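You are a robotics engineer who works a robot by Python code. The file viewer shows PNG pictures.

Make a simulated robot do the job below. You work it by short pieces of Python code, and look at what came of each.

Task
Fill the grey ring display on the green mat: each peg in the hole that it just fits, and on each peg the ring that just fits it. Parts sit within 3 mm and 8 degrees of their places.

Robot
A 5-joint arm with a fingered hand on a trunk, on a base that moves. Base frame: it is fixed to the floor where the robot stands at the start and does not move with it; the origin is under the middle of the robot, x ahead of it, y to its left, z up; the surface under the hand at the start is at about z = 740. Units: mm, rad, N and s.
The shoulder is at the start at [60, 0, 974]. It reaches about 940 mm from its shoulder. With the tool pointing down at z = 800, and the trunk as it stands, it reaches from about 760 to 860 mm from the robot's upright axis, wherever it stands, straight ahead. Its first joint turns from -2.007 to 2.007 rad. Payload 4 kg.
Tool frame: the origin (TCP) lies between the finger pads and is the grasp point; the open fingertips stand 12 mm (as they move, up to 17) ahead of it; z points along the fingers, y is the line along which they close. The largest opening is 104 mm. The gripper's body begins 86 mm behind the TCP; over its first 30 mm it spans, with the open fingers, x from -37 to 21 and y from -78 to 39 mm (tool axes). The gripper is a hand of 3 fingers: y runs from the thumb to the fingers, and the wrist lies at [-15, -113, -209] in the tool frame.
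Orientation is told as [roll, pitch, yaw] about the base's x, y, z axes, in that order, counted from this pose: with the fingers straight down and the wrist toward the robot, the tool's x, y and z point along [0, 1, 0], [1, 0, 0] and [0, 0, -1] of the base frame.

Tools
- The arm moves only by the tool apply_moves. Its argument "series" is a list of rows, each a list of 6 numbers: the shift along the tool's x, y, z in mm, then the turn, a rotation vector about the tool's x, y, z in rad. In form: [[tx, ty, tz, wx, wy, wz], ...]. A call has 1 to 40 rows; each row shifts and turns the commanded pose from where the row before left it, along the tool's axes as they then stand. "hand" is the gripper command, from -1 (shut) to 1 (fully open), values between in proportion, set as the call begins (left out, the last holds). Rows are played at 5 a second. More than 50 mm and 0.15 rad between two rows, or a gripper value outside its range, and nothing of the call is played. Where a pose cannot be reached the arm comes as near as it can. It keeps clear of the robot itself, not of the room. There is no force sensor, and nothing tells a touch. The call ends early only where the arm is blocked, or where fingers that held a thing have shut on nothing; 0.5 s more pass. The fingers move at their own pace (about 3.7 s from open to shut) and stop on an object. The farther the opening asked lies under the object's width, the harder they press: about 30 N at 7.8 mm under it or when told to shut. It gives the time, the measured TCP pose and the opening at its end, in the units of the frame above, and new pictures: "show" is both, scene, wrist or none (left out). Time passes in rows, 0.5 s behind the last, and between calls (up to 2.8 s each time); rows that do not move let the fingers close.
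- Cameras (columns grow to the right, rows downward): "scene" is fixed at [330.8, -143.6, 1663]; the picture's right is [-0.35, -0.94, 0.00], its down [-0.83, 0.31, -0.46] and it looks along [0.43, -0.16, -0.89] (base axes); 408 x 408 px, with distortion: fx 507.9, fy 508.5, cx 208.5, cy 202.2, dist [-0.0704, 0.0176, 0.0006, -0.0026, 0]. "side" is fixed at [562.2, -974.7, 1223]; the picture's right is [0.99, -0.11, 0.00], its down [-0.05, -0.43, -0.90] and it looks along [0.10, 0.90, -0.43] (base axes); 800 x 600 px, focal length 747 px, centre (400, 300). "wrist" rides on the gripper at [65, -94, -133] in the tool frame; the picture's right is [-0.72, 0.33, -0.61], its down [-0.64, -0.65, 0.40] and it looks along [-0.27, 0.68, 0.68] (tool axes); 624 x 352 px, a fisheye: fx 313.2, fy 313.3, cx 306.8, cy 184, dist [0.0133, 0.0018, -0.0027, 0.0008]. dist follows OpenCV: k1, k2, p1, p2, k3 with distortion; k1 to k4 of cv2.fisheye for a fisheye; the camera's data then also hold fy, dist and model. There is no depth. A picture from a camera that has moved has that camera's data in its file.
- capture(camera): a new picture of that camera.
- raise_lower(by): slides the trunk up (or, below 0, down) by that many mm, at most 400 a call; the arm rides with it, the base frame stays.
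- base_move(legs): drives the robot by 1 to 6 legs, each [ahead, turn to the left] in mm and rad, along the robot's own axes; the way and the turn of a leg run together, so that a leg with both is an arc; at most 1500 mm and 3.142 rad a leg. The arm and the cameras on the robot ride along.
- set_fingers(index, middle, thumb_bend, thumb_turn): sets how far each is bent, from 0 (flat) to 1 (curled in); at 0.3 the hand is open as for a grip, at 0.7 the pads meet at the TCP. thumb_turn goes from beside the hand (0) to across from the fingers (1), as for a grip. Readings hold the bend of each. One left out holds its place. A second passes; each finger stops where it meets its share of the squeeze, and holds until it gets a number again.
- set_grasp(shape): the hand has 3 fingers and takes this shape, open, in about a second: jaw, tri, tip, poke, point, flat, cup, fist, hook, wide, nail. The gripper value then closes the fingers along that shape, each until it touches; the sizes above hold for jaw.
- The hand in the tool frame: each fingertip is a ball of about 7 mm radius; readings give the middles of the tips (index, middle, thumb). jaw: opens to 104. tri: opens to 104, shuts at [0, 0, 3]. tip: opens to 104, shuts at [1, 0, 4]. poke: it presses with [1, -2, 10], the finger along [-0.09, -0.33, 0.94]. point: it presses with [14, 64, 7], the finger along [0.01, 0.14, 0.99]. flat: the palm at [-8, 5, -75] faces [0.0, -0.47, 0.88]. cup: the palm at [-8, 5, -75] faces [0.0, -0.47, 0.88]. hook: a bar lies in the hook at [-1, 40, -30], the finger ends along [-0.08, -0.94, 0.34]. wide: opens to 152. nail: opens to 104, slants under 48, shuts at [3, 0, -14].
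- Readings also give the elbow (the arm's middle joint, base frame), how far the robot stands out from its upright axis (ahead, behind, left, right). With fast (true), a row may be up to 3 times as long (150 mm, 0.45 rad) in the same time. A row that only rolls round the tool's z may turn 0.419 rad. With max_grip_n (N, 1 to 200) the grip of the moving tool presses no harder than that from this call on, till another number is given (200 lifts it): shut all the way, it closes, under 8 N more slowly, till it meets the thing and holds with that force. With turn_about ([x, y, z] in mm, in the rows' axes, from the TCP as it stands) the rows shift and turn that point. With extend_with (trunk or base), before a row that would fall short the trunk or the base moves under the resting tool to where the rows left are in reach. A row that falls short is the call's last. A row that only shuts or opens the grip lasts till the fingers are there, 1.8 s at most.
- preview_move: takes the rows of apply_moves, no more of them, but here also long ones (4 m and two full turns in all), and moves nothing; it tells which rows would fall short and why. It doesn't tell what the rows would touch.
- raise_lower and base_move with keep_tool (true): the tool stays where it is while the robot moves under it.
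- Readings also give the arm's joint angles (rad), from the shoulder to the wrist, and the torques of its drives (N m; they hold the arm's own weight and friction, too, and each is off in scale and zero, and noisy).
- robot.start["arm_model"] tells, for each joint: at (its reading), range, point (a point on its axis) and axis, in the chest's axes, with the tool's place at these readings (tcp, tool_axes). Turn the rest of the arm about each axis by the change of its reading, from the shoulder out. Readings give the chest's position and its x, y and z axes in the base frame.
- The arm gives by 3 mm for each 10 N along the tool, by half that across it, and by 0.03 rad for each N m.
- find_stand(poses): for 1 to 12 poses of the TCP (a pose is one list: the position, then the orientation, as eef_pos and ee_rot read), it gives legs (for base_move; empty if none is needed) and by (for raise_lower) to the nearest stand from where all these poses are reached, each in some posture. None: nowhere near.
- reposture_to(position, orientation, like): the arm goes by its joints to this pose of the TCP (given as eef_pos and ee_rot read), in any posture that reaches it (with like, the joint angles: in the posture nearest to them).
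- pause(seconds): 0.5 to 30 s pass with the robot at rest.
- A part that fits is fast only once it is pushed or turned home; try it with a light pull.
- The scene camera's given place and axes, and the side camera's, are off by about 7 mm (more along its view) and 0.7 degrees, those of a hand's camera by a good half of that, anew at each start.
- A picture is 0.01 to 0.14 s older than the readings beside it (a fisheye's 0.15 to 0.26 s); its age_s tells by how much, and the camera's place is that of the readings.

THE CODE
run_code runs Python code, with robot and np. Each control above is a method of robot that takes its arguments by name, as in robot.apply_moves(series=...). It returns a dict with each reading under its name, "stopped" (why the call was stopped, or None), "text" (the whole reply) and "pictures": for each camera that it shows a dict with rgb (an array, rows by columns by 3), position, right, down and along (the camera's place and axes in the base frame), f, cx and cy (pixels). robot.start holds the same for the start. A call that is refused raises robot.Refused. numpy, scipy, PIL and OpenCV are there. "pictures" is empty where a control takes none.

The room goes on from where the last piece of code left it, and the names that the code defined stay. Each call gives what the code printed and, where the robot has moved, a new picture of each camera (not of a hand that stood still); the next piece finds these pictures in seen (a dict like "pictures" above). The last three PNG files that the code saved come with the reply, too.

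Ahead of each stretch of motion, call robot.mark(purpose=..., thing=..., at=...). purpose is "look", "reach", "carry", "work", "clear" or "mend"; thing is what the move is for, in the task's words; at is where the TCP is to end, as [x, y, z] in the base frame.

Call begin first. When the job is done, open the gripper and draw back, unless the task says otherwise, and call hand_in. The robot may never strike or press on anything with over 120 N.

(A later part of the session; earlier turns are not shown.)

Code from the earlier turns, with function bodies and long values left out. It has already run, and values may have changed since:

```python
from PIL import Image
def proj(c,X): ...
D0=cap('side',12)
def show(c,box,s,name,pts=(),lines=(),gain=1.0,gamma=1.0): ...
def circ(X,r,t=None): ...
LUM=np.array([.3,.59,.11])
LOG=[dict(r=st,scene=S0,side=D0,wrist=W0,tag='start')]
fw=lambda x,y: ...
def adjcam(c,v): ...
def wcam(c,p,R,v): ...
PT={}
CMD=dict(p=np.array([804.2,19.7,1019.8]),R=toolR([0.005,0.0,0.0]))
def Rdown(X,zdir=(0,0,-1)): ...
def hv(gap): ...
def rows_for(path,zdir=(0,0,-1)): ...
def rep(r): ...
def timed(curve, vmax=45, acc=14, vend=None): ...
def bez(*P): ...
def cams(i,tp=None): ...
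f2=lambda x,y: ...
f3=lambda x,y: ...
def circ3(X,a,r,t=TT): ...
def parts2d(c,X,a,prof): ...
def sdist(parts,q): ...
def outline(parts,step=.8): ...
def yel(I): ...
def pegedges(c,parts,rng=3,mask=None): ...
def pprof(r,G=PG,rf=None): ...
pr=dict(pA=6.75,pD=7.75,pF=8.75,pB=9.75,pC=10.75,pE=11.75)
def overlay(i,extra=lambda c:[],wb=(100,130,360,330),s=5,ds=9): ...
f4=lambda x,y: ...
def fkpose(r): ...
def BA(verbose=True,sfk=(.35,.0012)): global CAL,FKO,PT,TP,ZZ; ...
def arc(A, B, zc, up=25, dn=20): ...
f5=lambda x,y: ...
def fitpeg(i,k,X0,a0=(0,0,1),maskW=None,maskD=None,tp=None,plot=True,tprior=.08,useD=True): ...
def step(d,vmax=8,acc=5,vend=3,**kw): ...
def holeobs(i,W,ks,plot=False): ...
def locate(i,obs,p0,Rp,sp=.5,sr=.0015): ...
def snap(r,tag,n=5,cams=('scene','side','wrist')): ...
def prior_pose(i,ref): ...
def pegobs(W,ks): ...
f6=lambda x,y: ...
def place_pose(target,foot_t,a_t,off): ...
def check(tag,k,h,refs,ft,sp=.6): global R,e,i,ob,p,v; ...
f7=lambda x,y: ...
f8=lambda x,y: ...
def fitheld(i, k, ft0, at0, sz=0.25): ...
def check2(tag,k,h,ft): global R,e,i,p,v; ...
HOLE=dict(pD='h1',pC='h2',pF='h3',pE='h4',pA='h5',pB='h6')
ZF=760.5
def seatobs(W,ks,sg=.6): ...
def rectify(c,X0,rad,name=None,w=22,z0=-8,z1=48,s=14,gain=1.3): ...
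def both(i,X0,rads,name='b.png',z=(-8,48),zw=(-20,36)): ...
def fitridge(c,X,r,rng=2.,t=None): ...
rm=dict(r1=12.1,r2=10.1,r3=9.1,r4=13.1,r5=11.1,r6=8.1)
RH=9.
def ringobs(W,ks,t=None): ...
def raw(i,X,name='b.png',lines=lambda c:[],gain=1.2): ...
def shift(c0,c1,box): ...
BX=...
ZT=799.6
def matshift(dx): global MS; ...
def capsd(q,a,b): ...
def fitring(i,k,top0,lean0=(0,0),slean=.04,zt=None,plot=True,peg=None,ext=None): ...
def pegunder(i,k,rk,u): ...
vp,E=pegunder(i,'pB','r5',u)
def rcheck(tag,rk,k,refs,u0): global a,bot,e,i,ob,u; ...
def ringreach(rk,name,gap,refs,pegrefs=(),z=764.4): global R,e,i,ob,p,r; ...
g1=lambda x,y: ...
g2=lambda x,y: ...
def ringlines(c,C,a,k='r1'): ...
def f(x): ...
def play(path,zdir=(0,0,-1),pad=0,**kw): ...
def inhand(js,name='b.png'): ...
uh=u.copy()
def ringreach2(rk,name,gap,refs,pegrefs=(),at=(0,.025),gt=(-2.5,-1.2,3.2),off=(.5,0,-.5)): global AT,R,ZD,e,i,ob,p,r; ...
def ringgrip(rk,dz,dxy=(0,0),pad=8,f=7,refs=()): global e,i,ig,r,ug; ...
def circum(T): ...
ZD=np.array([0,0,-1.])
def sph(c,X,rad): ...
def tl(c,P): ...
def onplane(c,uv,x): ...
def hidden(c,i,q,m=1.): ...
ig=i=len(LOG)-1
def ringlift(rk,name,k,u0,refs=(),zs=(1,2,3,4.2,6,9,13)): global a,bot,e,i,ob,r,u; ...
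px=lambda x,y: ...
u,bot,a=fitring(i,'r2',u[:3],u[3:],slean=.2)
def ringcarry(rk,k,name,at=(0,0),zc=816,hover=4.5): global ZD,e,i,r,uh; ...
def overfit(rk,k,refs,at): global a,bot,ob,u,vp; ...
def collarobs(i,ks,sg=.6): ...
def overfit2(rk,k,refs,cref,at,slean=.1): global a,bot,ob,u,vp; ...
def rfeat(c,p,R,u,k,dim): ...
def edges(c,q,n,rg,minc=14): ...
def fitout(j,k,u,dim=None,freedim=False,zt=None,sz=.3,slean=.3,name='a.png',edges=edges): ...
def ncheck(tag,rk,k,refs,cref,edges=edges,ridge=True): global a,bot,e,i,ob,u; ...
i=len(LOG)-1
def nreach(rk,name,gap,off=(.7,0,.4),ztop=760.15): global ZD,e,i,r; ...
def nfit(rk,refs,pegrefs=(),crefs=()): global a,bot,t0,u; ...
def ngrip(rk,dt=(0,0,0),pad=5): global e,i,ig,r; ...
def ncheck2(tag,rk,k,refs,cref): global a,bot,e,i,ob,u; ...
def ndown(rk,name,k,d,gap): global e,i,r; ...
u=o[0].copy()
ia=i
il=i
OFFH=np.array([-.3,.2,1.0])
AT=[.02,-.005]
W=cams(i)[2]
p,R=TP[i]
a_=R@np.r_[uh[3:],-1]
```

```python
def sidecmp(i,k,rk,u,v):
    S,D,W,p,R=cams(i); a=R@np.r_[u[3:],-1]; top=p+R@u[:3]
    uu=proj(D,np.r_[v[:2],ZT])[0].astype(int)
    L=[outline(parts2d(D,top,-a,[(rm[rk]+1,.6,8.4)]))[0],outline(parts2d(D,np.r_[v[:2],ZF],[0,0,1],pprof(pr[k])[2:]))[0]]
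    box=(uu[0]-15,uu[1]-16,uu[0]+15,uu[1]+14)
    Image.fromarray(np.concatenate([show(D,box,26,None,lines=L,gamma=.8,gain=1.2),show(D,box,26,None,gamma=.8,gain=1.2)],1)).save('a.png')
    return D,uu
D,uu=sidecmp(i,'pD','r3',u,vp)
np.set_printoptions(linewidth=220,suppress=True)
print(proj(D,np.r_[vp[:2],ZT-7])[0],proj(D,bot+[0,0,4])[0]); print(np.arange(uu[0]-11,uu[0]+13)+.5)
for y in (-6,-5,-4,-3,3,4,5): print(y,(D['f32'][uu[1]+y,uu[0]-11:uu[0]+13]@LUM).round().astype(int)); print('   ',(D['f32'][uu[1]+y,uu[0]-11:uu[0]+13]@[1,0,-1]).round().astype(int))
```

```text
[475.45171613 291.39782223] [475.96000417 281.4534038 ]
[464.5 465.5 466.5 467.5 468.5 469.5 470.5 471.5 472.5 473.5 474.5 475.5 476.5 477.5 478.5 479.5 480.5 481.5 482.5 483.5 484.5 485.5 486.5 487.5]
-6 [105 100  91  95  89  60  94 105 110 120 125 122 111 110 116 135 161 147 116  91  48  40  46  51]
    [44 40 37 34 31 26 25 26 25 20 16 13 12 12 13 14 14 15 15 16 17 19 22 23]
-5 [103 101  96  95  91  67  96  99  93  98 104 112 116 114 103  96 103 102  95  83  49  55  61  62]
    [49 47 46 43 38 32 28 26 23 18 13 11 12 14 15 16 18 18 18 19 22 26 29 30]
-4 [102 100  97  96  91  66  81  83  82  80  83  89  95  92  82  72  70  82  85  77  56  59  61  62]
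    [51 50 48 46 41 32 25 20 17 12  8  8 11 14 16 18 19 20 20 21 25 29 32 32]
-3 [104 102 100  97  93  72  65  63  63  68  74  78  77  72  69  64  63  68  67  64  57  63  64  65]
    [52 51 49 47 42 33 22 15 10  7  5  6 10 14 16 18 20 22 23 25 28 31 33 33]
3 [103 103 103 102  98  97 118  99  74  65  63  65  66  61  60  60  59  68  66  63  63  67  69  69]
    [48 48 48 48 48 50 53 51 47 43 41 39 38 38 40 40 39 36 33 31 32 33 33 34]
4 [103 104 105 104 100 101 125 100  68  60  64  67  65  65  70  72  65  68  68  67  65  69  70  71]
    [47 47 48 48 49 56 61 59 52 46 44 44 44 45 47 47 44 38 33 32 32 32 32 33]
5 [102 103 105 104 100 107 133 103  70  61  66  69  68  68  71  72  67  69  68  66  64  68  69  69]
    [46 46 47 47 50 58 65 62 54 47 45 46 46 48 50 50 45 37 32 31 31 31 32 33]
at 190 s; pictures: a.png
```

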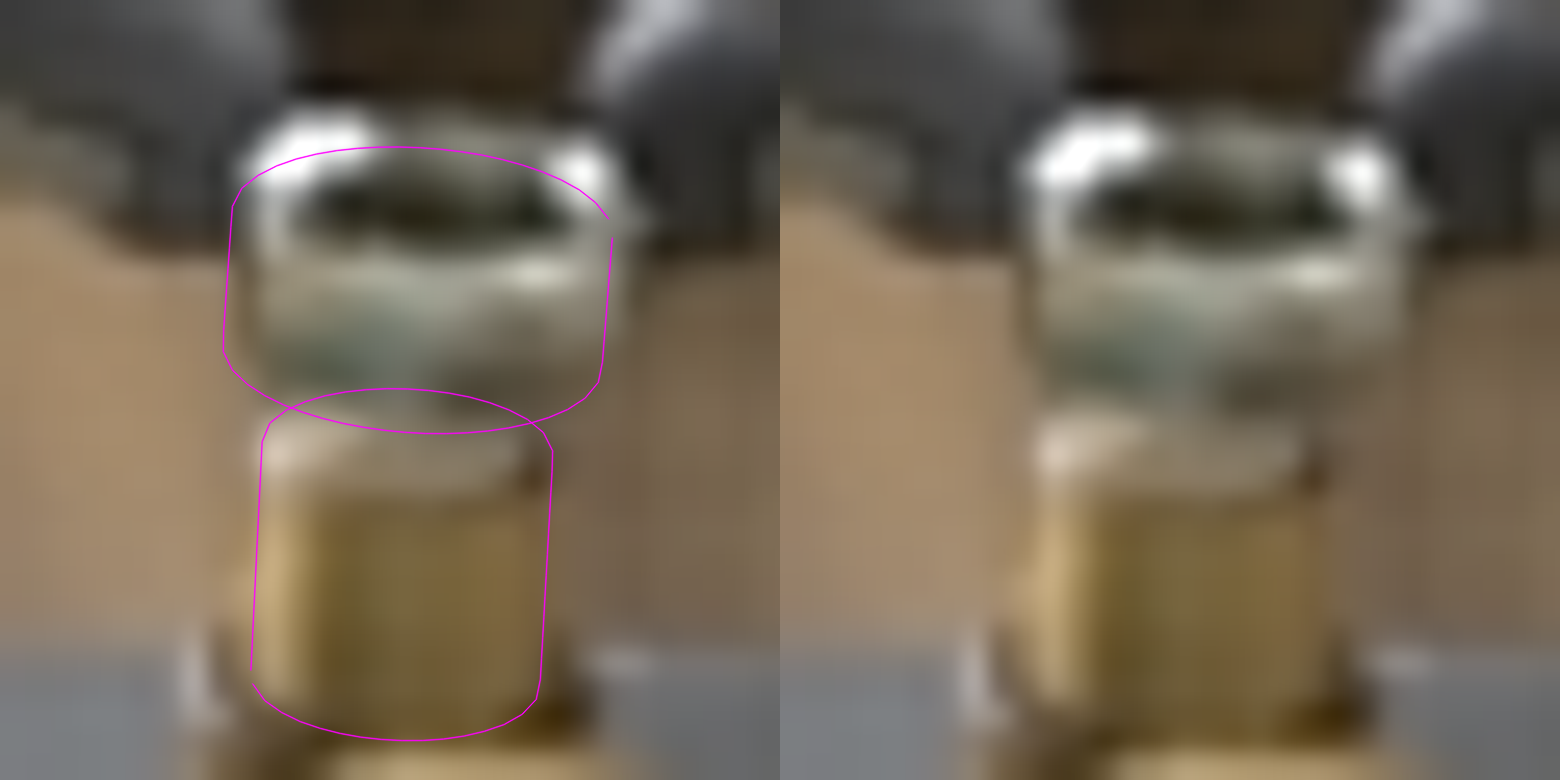

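```python
step([-.55,-.35,-4.1],vmax=2,acc=2,vend=1.5,zdir=ZD,pad=1)
ncheck2('onD','r3','pD',[],[]); v_,_=pegunder(i,'pD','r3',u)
Image.open('a.png').save('c.png'); sidecmp(i,'pD','r3',u,v_);
```

```text
t 191.1 stopped None cmd [774.9 -45.7 798.1] [ 0.02   0.006 -0.13 ] 
 meas [775.3, -44.8, 799.7] [0.022, 0.009, -0.129] fk [774.6 -43.9 800. ] [ 0.021  0.01  -0.129] chest [121.2, 0.0, 972.8] 
 gap 13.9 [[3.4, 14.0, -12.6], [-7.7, -2.8, -56.9], [2.4, -17.8, -14.8]] 
 q [0.101, 0.56, 1.82, 0.126, 0.035] tq [-0.22, -13.62, 1.12, -5.26, 0.15, -0.99, 0.09]
pD at [772.43 -40.93 760.5 ] minus hole [-0.44  1.15] 93
located [775.06 -45.43 799.32] vs prior [ 0.11 -0.76  0.44] [0. 0. 0.] minus cmd [0.17 0.26 1.24] res [0.4 0.1]
pD at [772.74 -41.85 760.5 ] minus hole [-0.13  0.23] 93
located [775.09 -45.47 799.36] vs prior [ 0.14 -0.8   0.47] [0. 0. 0.] minus cmd [0.2  0.23 1.28] res [0.5 0. ]
pD at [772.79 -41.9  760.5 ] minus hole [-0.08  0.18] 93
r3 top in tool [ 2.64 -2.32 -8.95] lean [0.022 0.009] world axis [0.015 0.    1.   ] bottom [773.04 -42.73 799.37] sd [0.163 0.212 0.203 0.025 0.025] [46, 67, 15]
peg-ring [-0.25  0.83  0.23]
pD at [772.79 -41.9  760.5 ] minus hole [-0.08  0.18] 93
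at 191 s; pictures: scene, wrist, side, b.png, c.png, a.png
```

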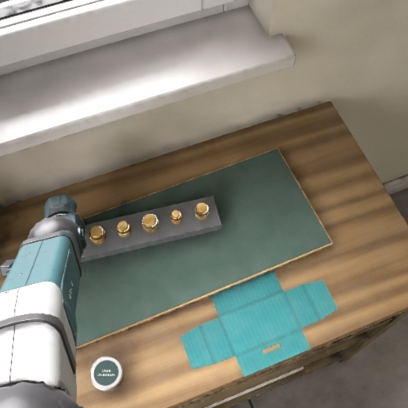

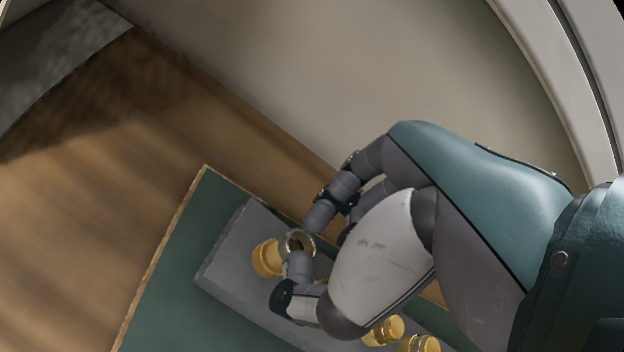

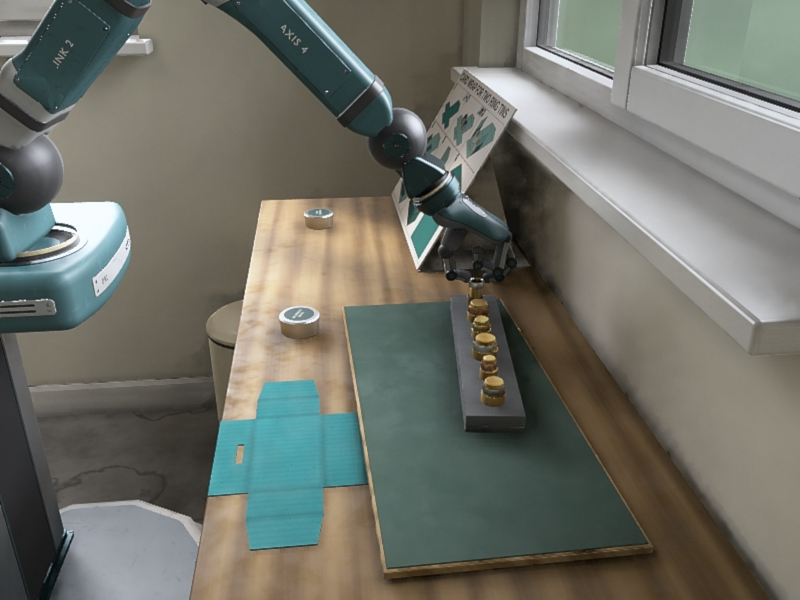

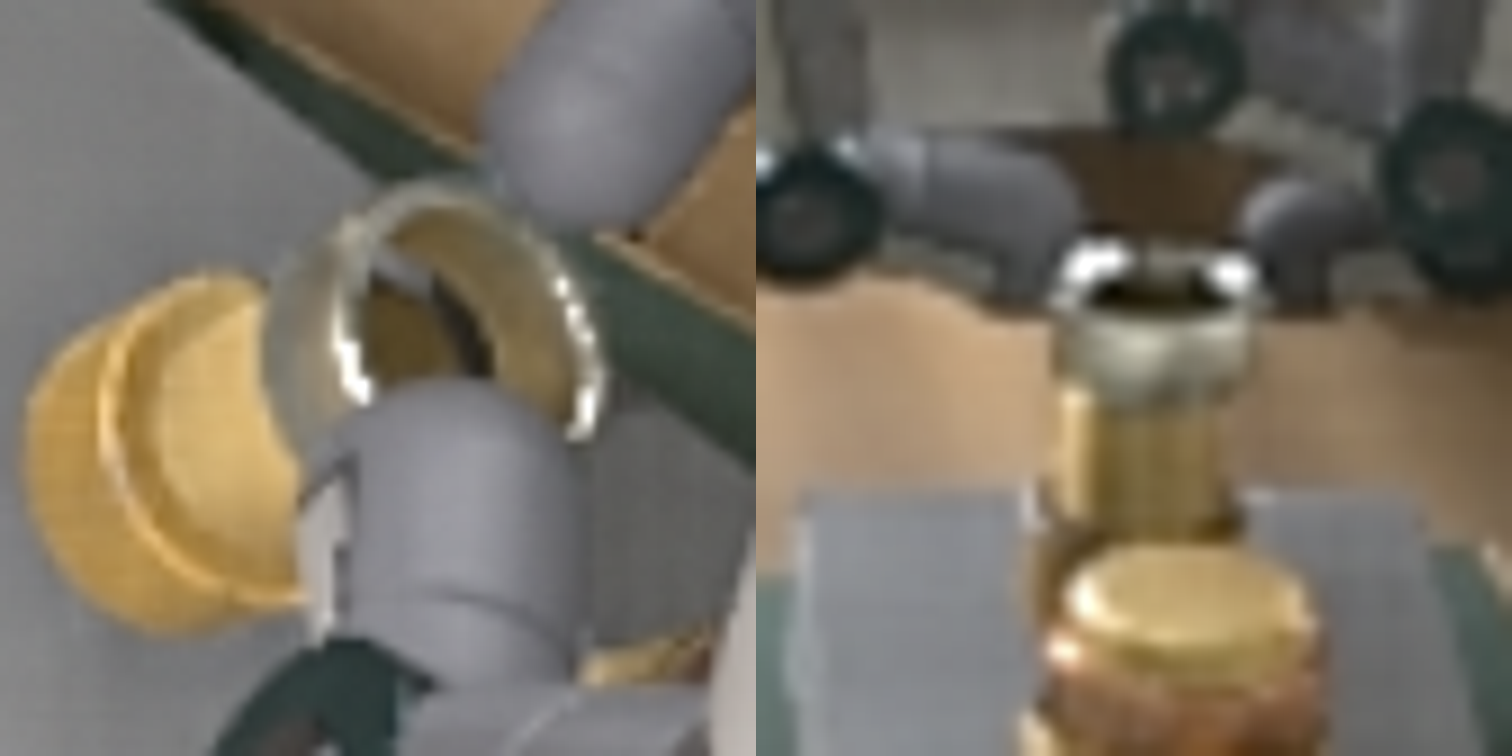

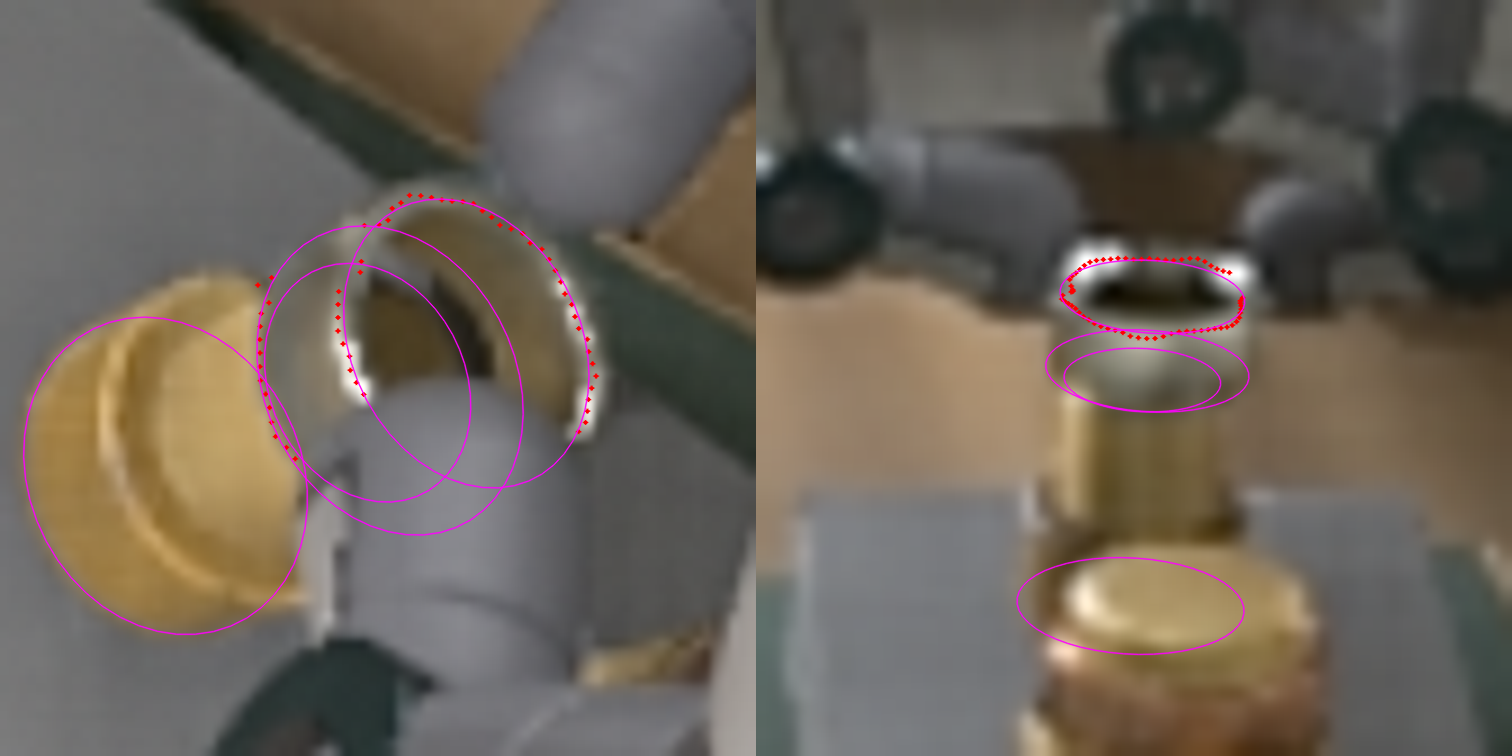

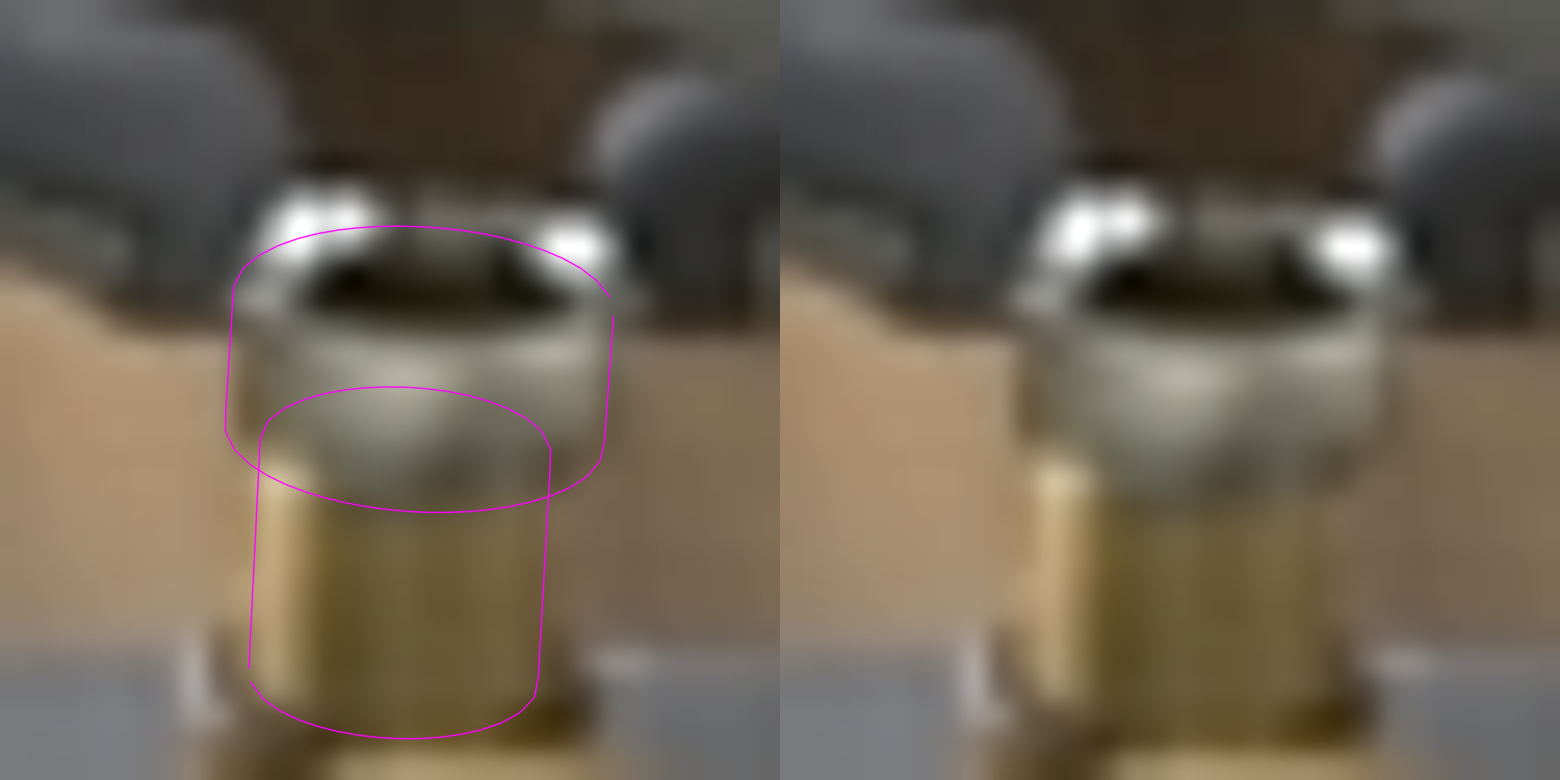

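```python
A=CMD['p'].copy(); d=np.array([-.42,.2,0])
r=play([A+d+[0,0,-.4],A+d+[0,0,-1.7],A+d+[0,0,-3.5]],ZD,pad=1)
ncheck2('onD2','r3','pD',[],[])
```

```text
t 192.1 stopped None cmd [774.5 -45.5 794.6] [ 0.02   0.006 -0.13 ] 
 meas [773.1, -45.8, 795.9] [0.02, 0.009, -0.129] fk [774.2 -43.9 796.8] [ 0.02   0.008 -0.127] chest [121.2, 0.0, 972.8] 
 gap 13.9 [[3.4, 14.0, -12.6], [-7.7, -2.8, -56.9], [2.4, -17.8, -14.8]] 
 q [0.101, 0.565, 1.824, 0.115, 0.033] tq [-0.21, -13.67, 0.77, -4.43, 0.13, -1.15, 0.08]
pD at [772.8 -41.6 760.5] minus hole [-0.07  0.48] 88
located [774.64 -45.6  796.01] vs prior [-0.03 -0.33  0.15] [0. 0. 0.] minus cmd [ 0.17 -0.1   1.43] res [0.2 0.1]
pD at [772.84 -41.98 760.5 ] minus hole [-0.03  0.1 ] 89
located [774.65 -45.62 796.02] vs prior [-0.02 -0.35  0.16] [0. 0. 0.] minus cmd [ 0.18 -0.12  1.44] res [0.2 0.1]
pD at [772.85 -42.   760.5 ] minus hole [-0.01  0.07] 89
r3 top in tool [ 2.46 -2.43 -9.1 ] lean [-0.008 -0.018] world axis [-0.016 -0.026  1.   ] bottom [772.73 -42.81 796.19] sd [0.136 0.216 0.202 0.023 0.028] [45, 71, 16]
peg-ring [0.12 0.81 3.41]
at 192 s; pictures: scene, wrist, side, a.png, b.png
```

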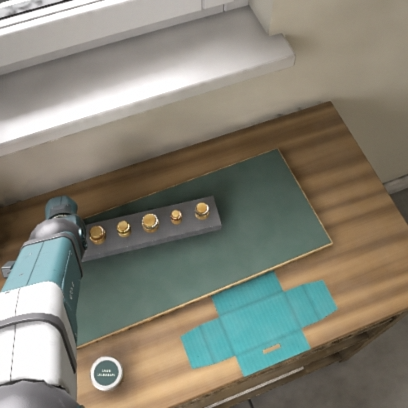

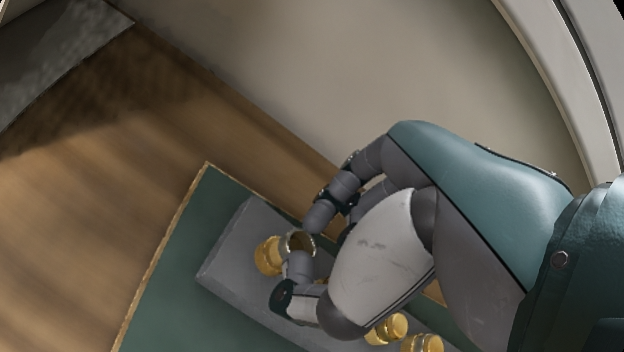

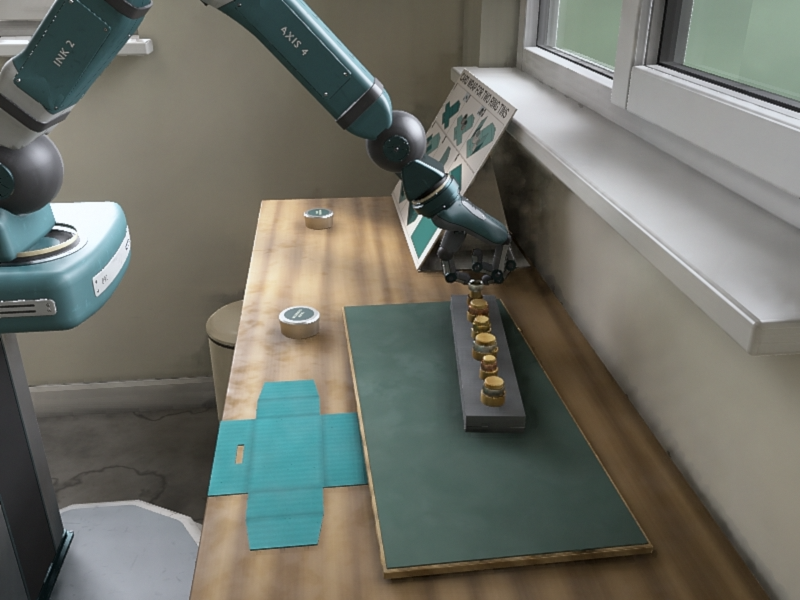

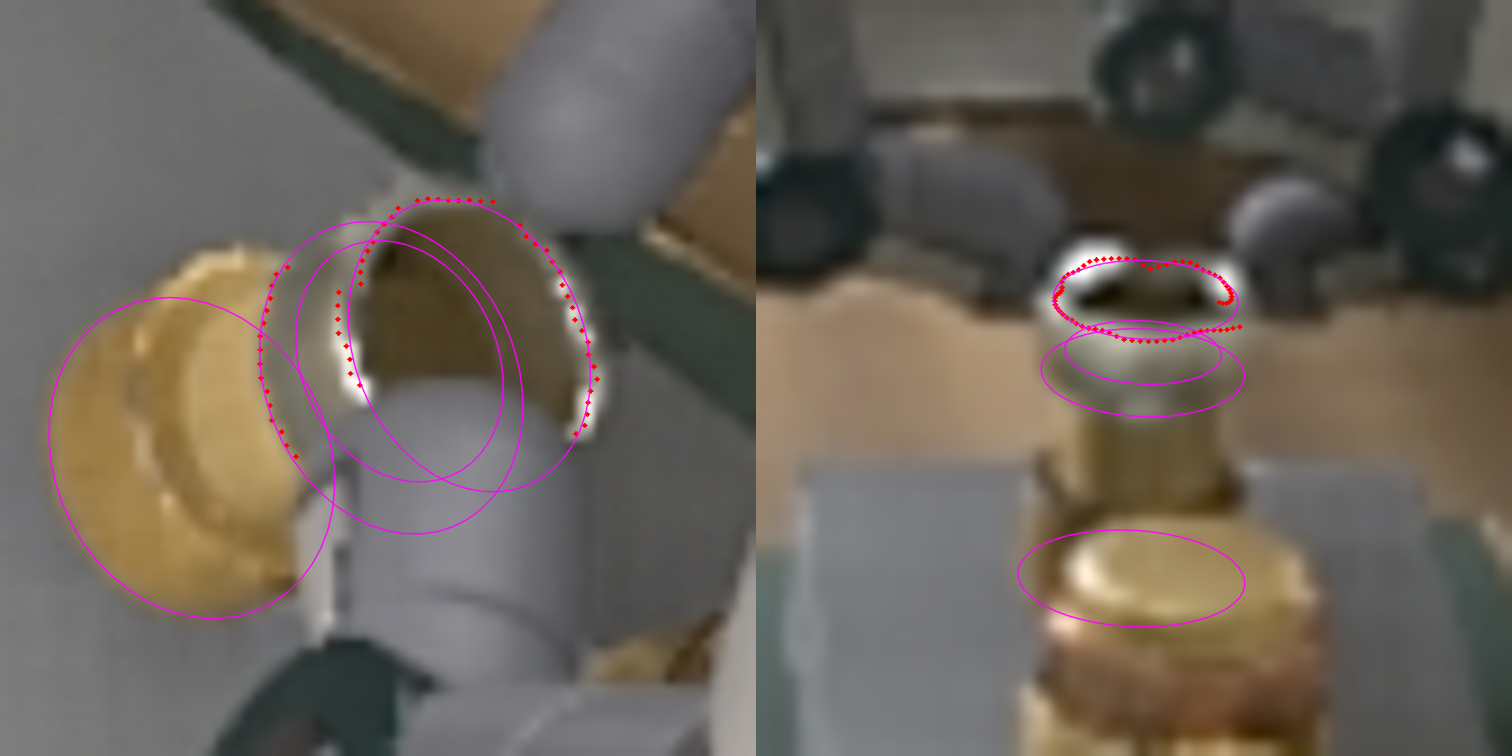

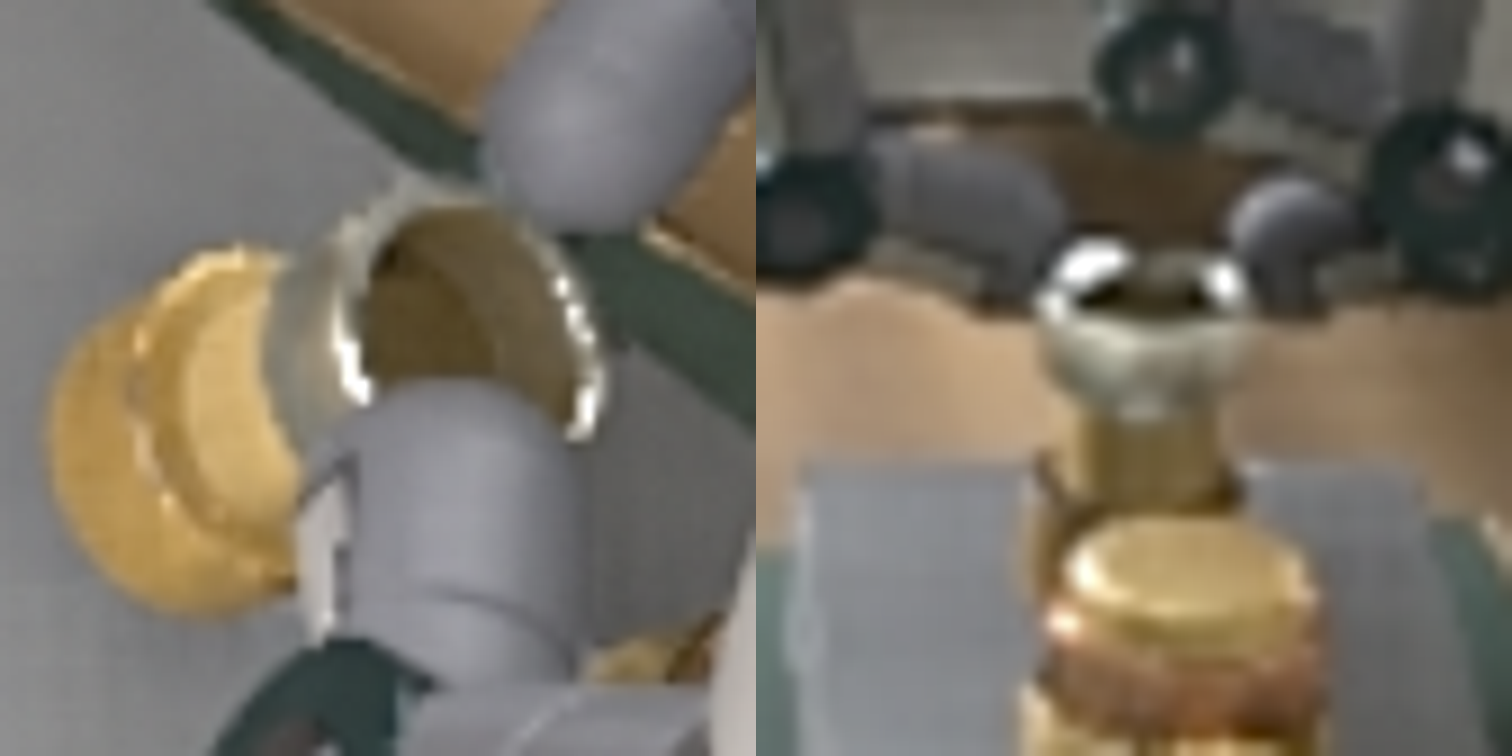

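```python
ndown('r3','small silver ring','pD',[.05,.25,-8.3],34)
```

```text
t 193.2 stopped None cmd [774.5 -45.2 786.3] [ 0.02   0.006 -0.13 ] 
 meas [775.6, -44.4, 788.4] [0.022, 0.009, -0.129] fk [774.2 -42.6 787.4] [ 0.021  0.009 -0.127] chest [121.2, 0.0, 972.8] 
 gap 13.9 [[3.4, 14.0, -12.6], [-7.7, -2.8, -56.9], [2.4, -17.8, -14.8]] 
 q [0.099, 0.583, 1.826, 0.096, 0.035] tq [0.3, -13.91, 0.75, -4.75, 0.09, -1.15, 0.1]
t 194.3 stopped None cmd [774.5 -45.2 786.3] [ 0.02   0.006 -0.13 ] 
 meas [775.5, -44.4, 788.4] [0.022, 0.009, -0.129] fk [773.8 -42.6 787.1] [ 0.021  0.01  -0.127] chest [121.2, 0.0, 972.8] 
 gap 34.4 [[1.7, 24.1, -14.5], [-8.8, -3.4, -48.6], [0.7, -25.2, -15.3]] 
 q [0.099, 0.583, 1.827, 0.096, 0.035] tq [0.11, -13.77, 0.93, -4.75, 0.06, -1.03, 0.05]
at 194 s; pictures: scene, wrist, side, b.png
```

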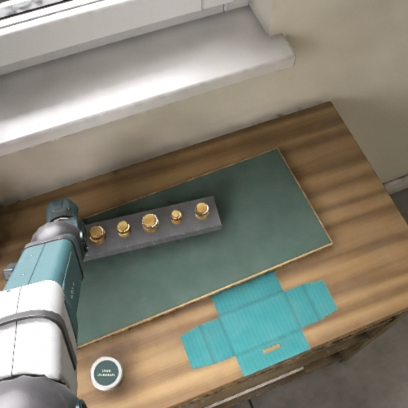

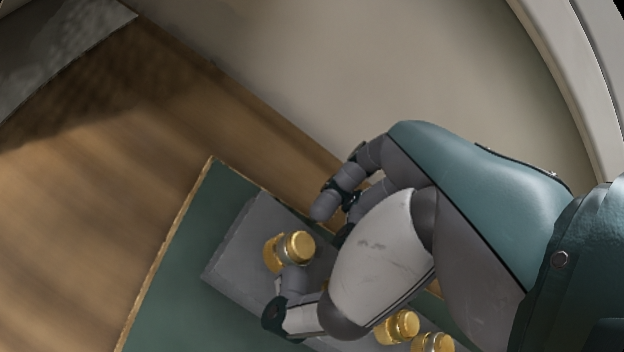

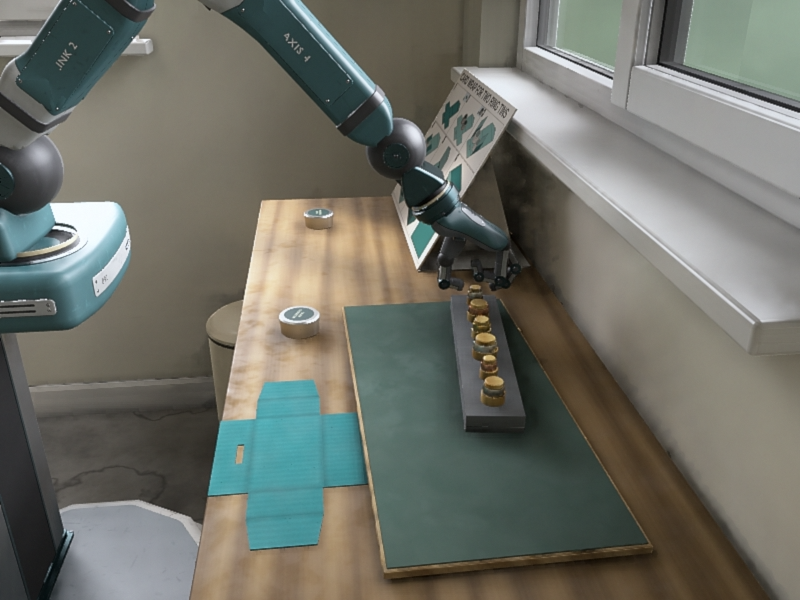

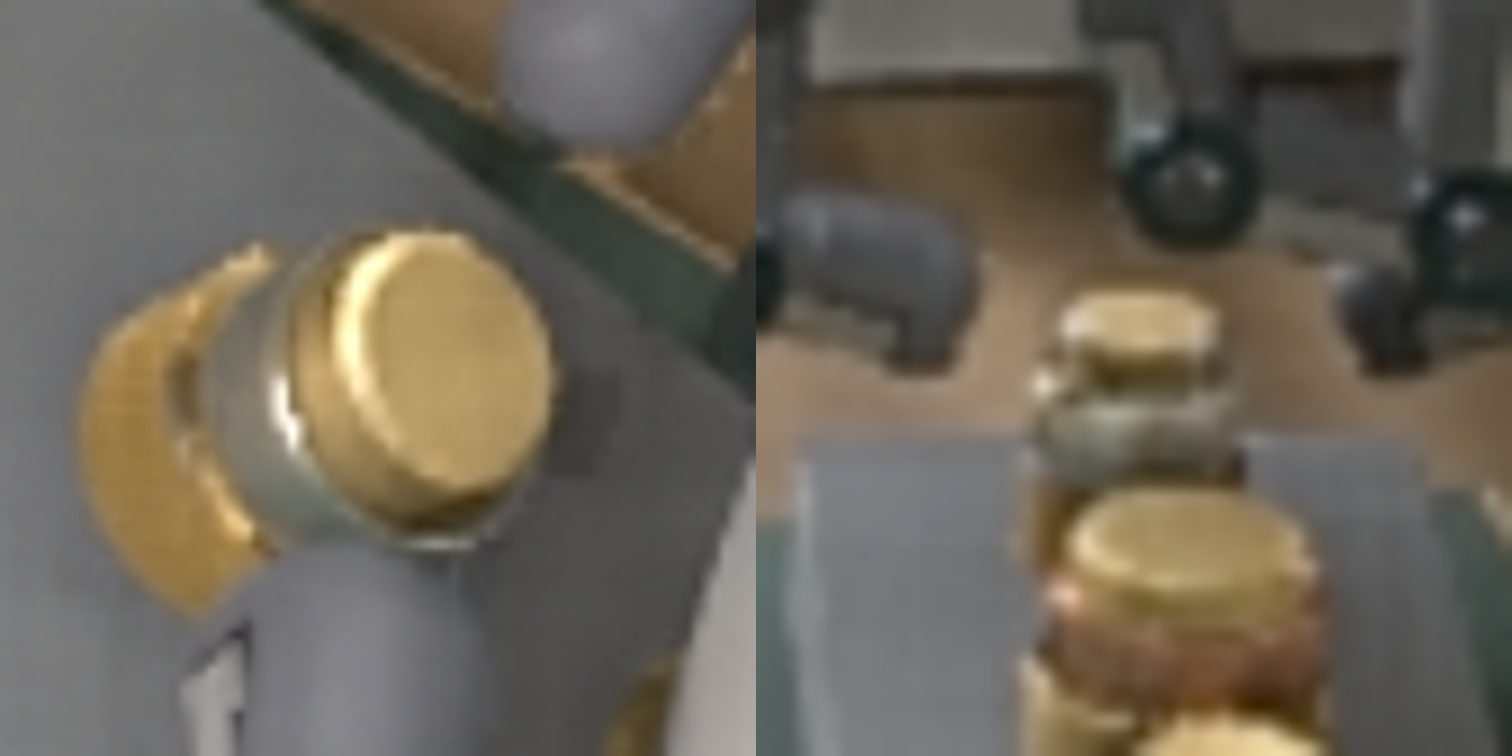

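```python
A=CMD['p'].copy(); X=np.array([685.,-39.,885.]); ZD=np.array([0,0,-1.])
path=timed(bez(A,A+[0,0,70],X),vmax=30,acc=8,vend=6)
pv=robot.preview_move(series=rows_for(path,ZD)[0]); print(len(path),pv['text'].split('\n')[0]); assert 'every row' in pv['text']
robot.mark(purpose='clear',thing='ring display',at=[float(a) for a in X])
r=play(path,ZD,hand=1,max_grip_n=200)
e=snap(r,'final'); i=len(LOG)-1; TP[i]=(CMD['p']+OFFH,CMD['R'])
S,D,W,p,R=cams(i)
RING={'pD':'r3','pC':'r1','pF':'r2','pE':'r4','pA':'r6','pB':'r5'}
def model(c): 
    L=[]
    for k in RING:
        h=PT[HOLE[k]][:2]; L+=[proj(c,circ(np.r_[h,ZF+38.5],pr[k])),proj(c,circ(np.r_[h,785.8+RH],rm[RING[k]]+.5))]
    return L
Image.fromarray(np.concatenate([show(D,(440,275,535,440),8,None,gamma=.8,gain=1.3),show(D,(440,275,535,440),8,None,lines=model(D),gamma=.8,gain=1.3)],1)).save('a.png')
show(S,(40,180,240,280),8,'b.png',gamma=.85,gain=1.1)
print({k_:tuple(shift(D0,e['side'],b).round(2).tolist()) for k_,b in BX.items() if k_!='r2'})
print('sign',shift(D0,e['side'],(460,75,520,135)).round(2),'tin2',shift(D0,e['side'],(298,203,340,235)).round(2))
```

```text
9 every row is in reach
t 196.5 stopped None cmd [685. -39. 885.] [ 0.     0.    -0.107] 
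 meas [685.7, -37.4, 885.9] [0.002, 0.001, -0.105] fk [684.9 -37.  885.8] [-0.    -0.002 -0.103] chest [121.2, 0.0, 972.8] 
 gap 97.3 [[0.3, 58.4, 1.7], [-8.8, -4.0, -47.2], [0.4, -58.8, 2.1]] 
 q [0.103, 0.187, 2.101, 0.206, 0.0] tq [0.0, -8.92, 0.58, -5.82, 0.11, -0.9, 0.11]
{'m3': (0.55, -0.16), 'm4': (0.51, 0.25), 'm1': (0.03, 0.18), 'tin': (0.01, 0.0), 'card': (0.25, 0.1)}
sign [0. 0.] tin2 [ 0.01 -0.01]
at 197 s; pictures: scene, wrist, side, a.png, b.png
```

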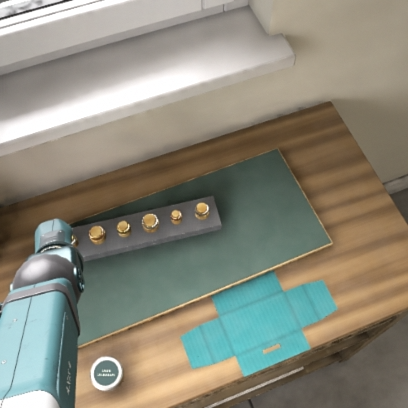

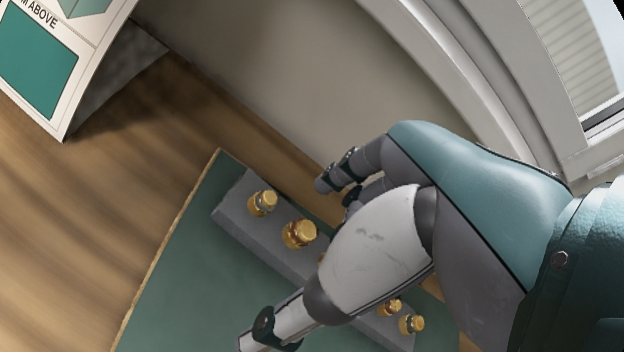

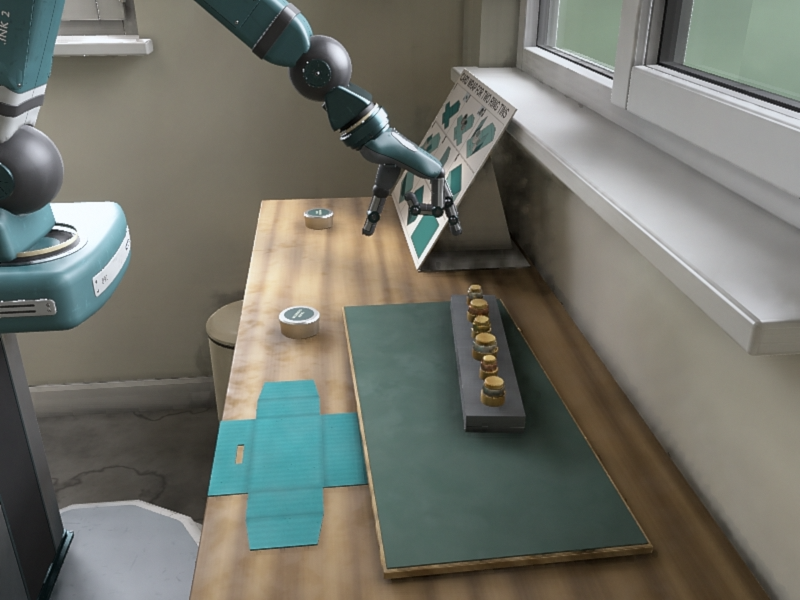

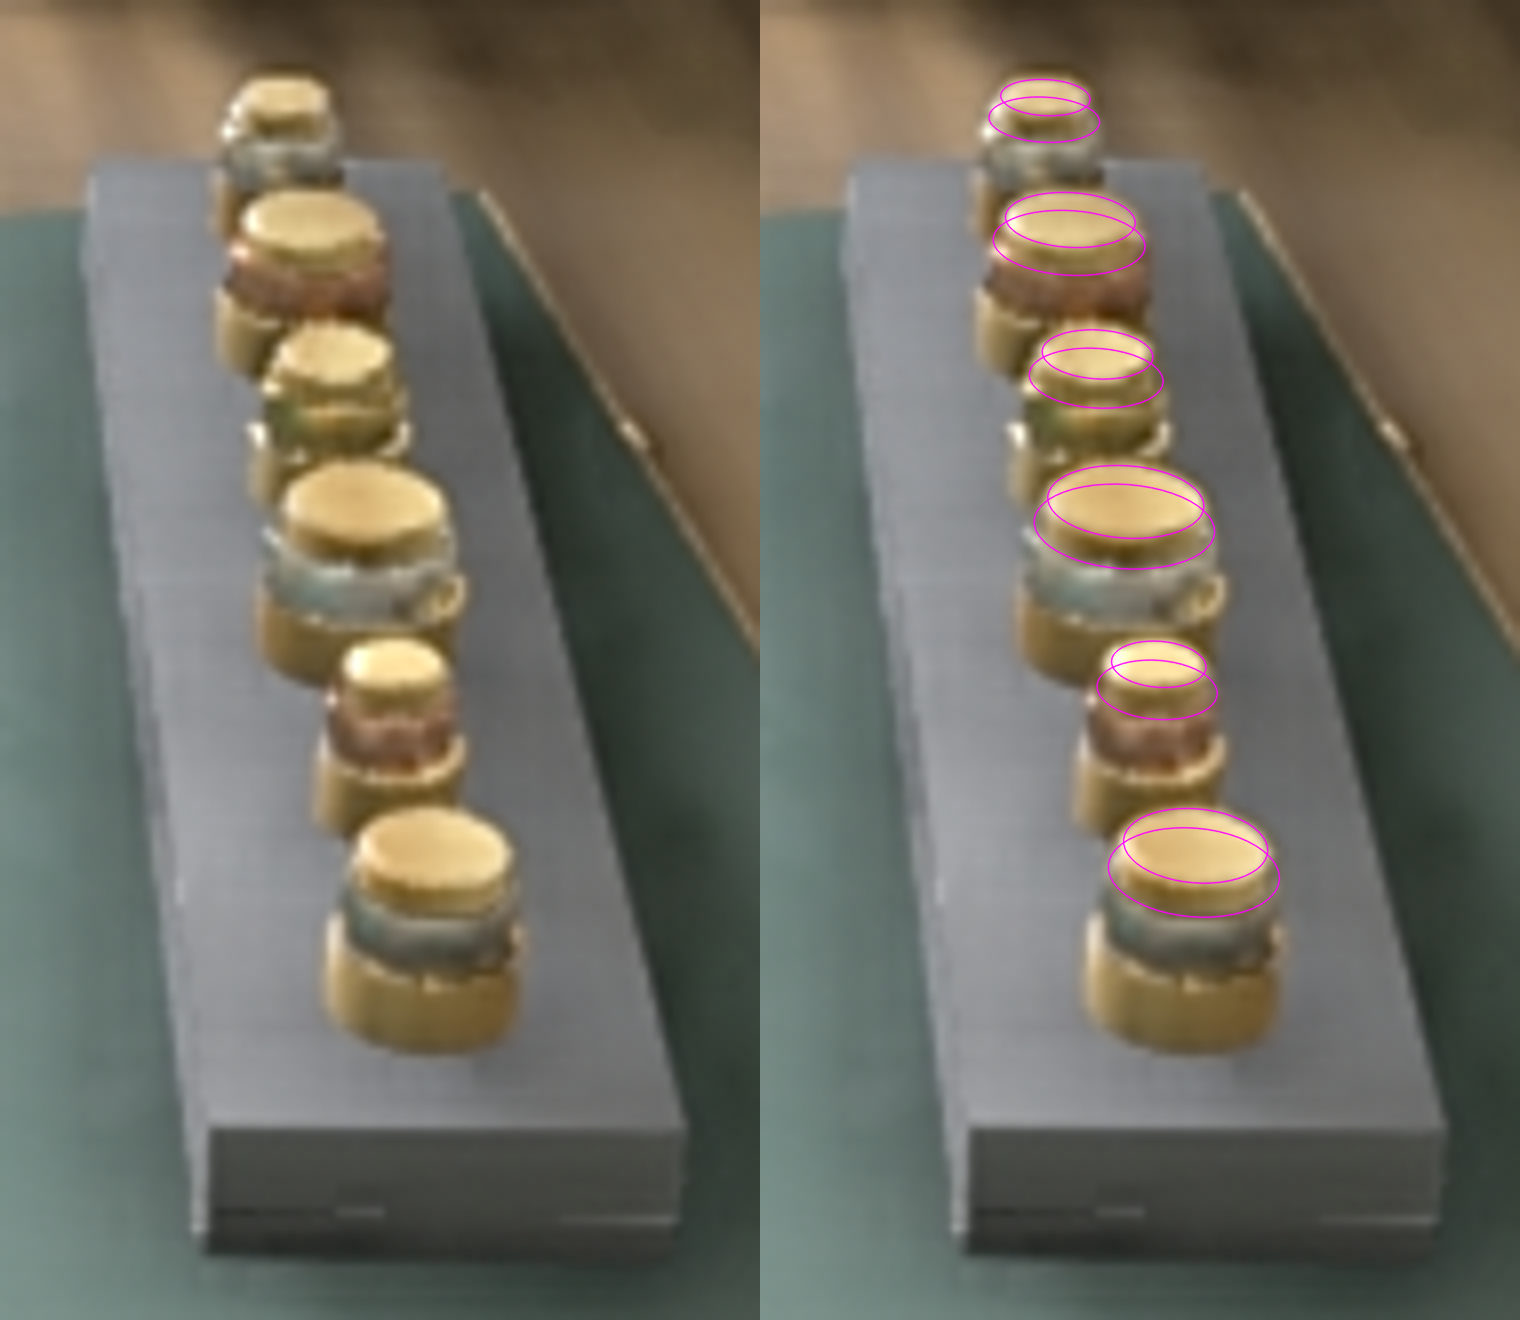

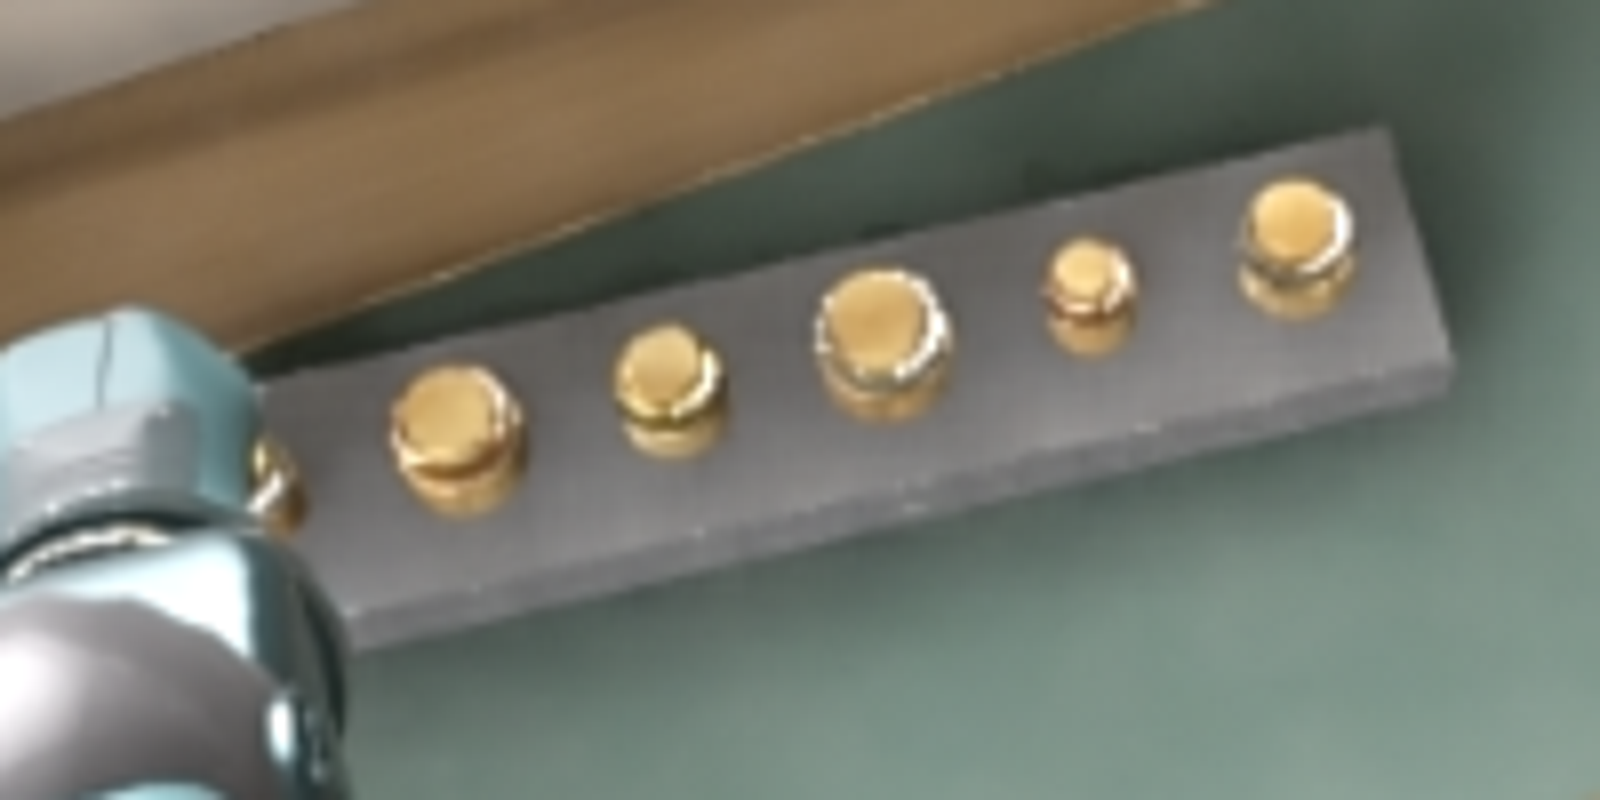

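Request:
hand_in()

```text
Handed in.
```

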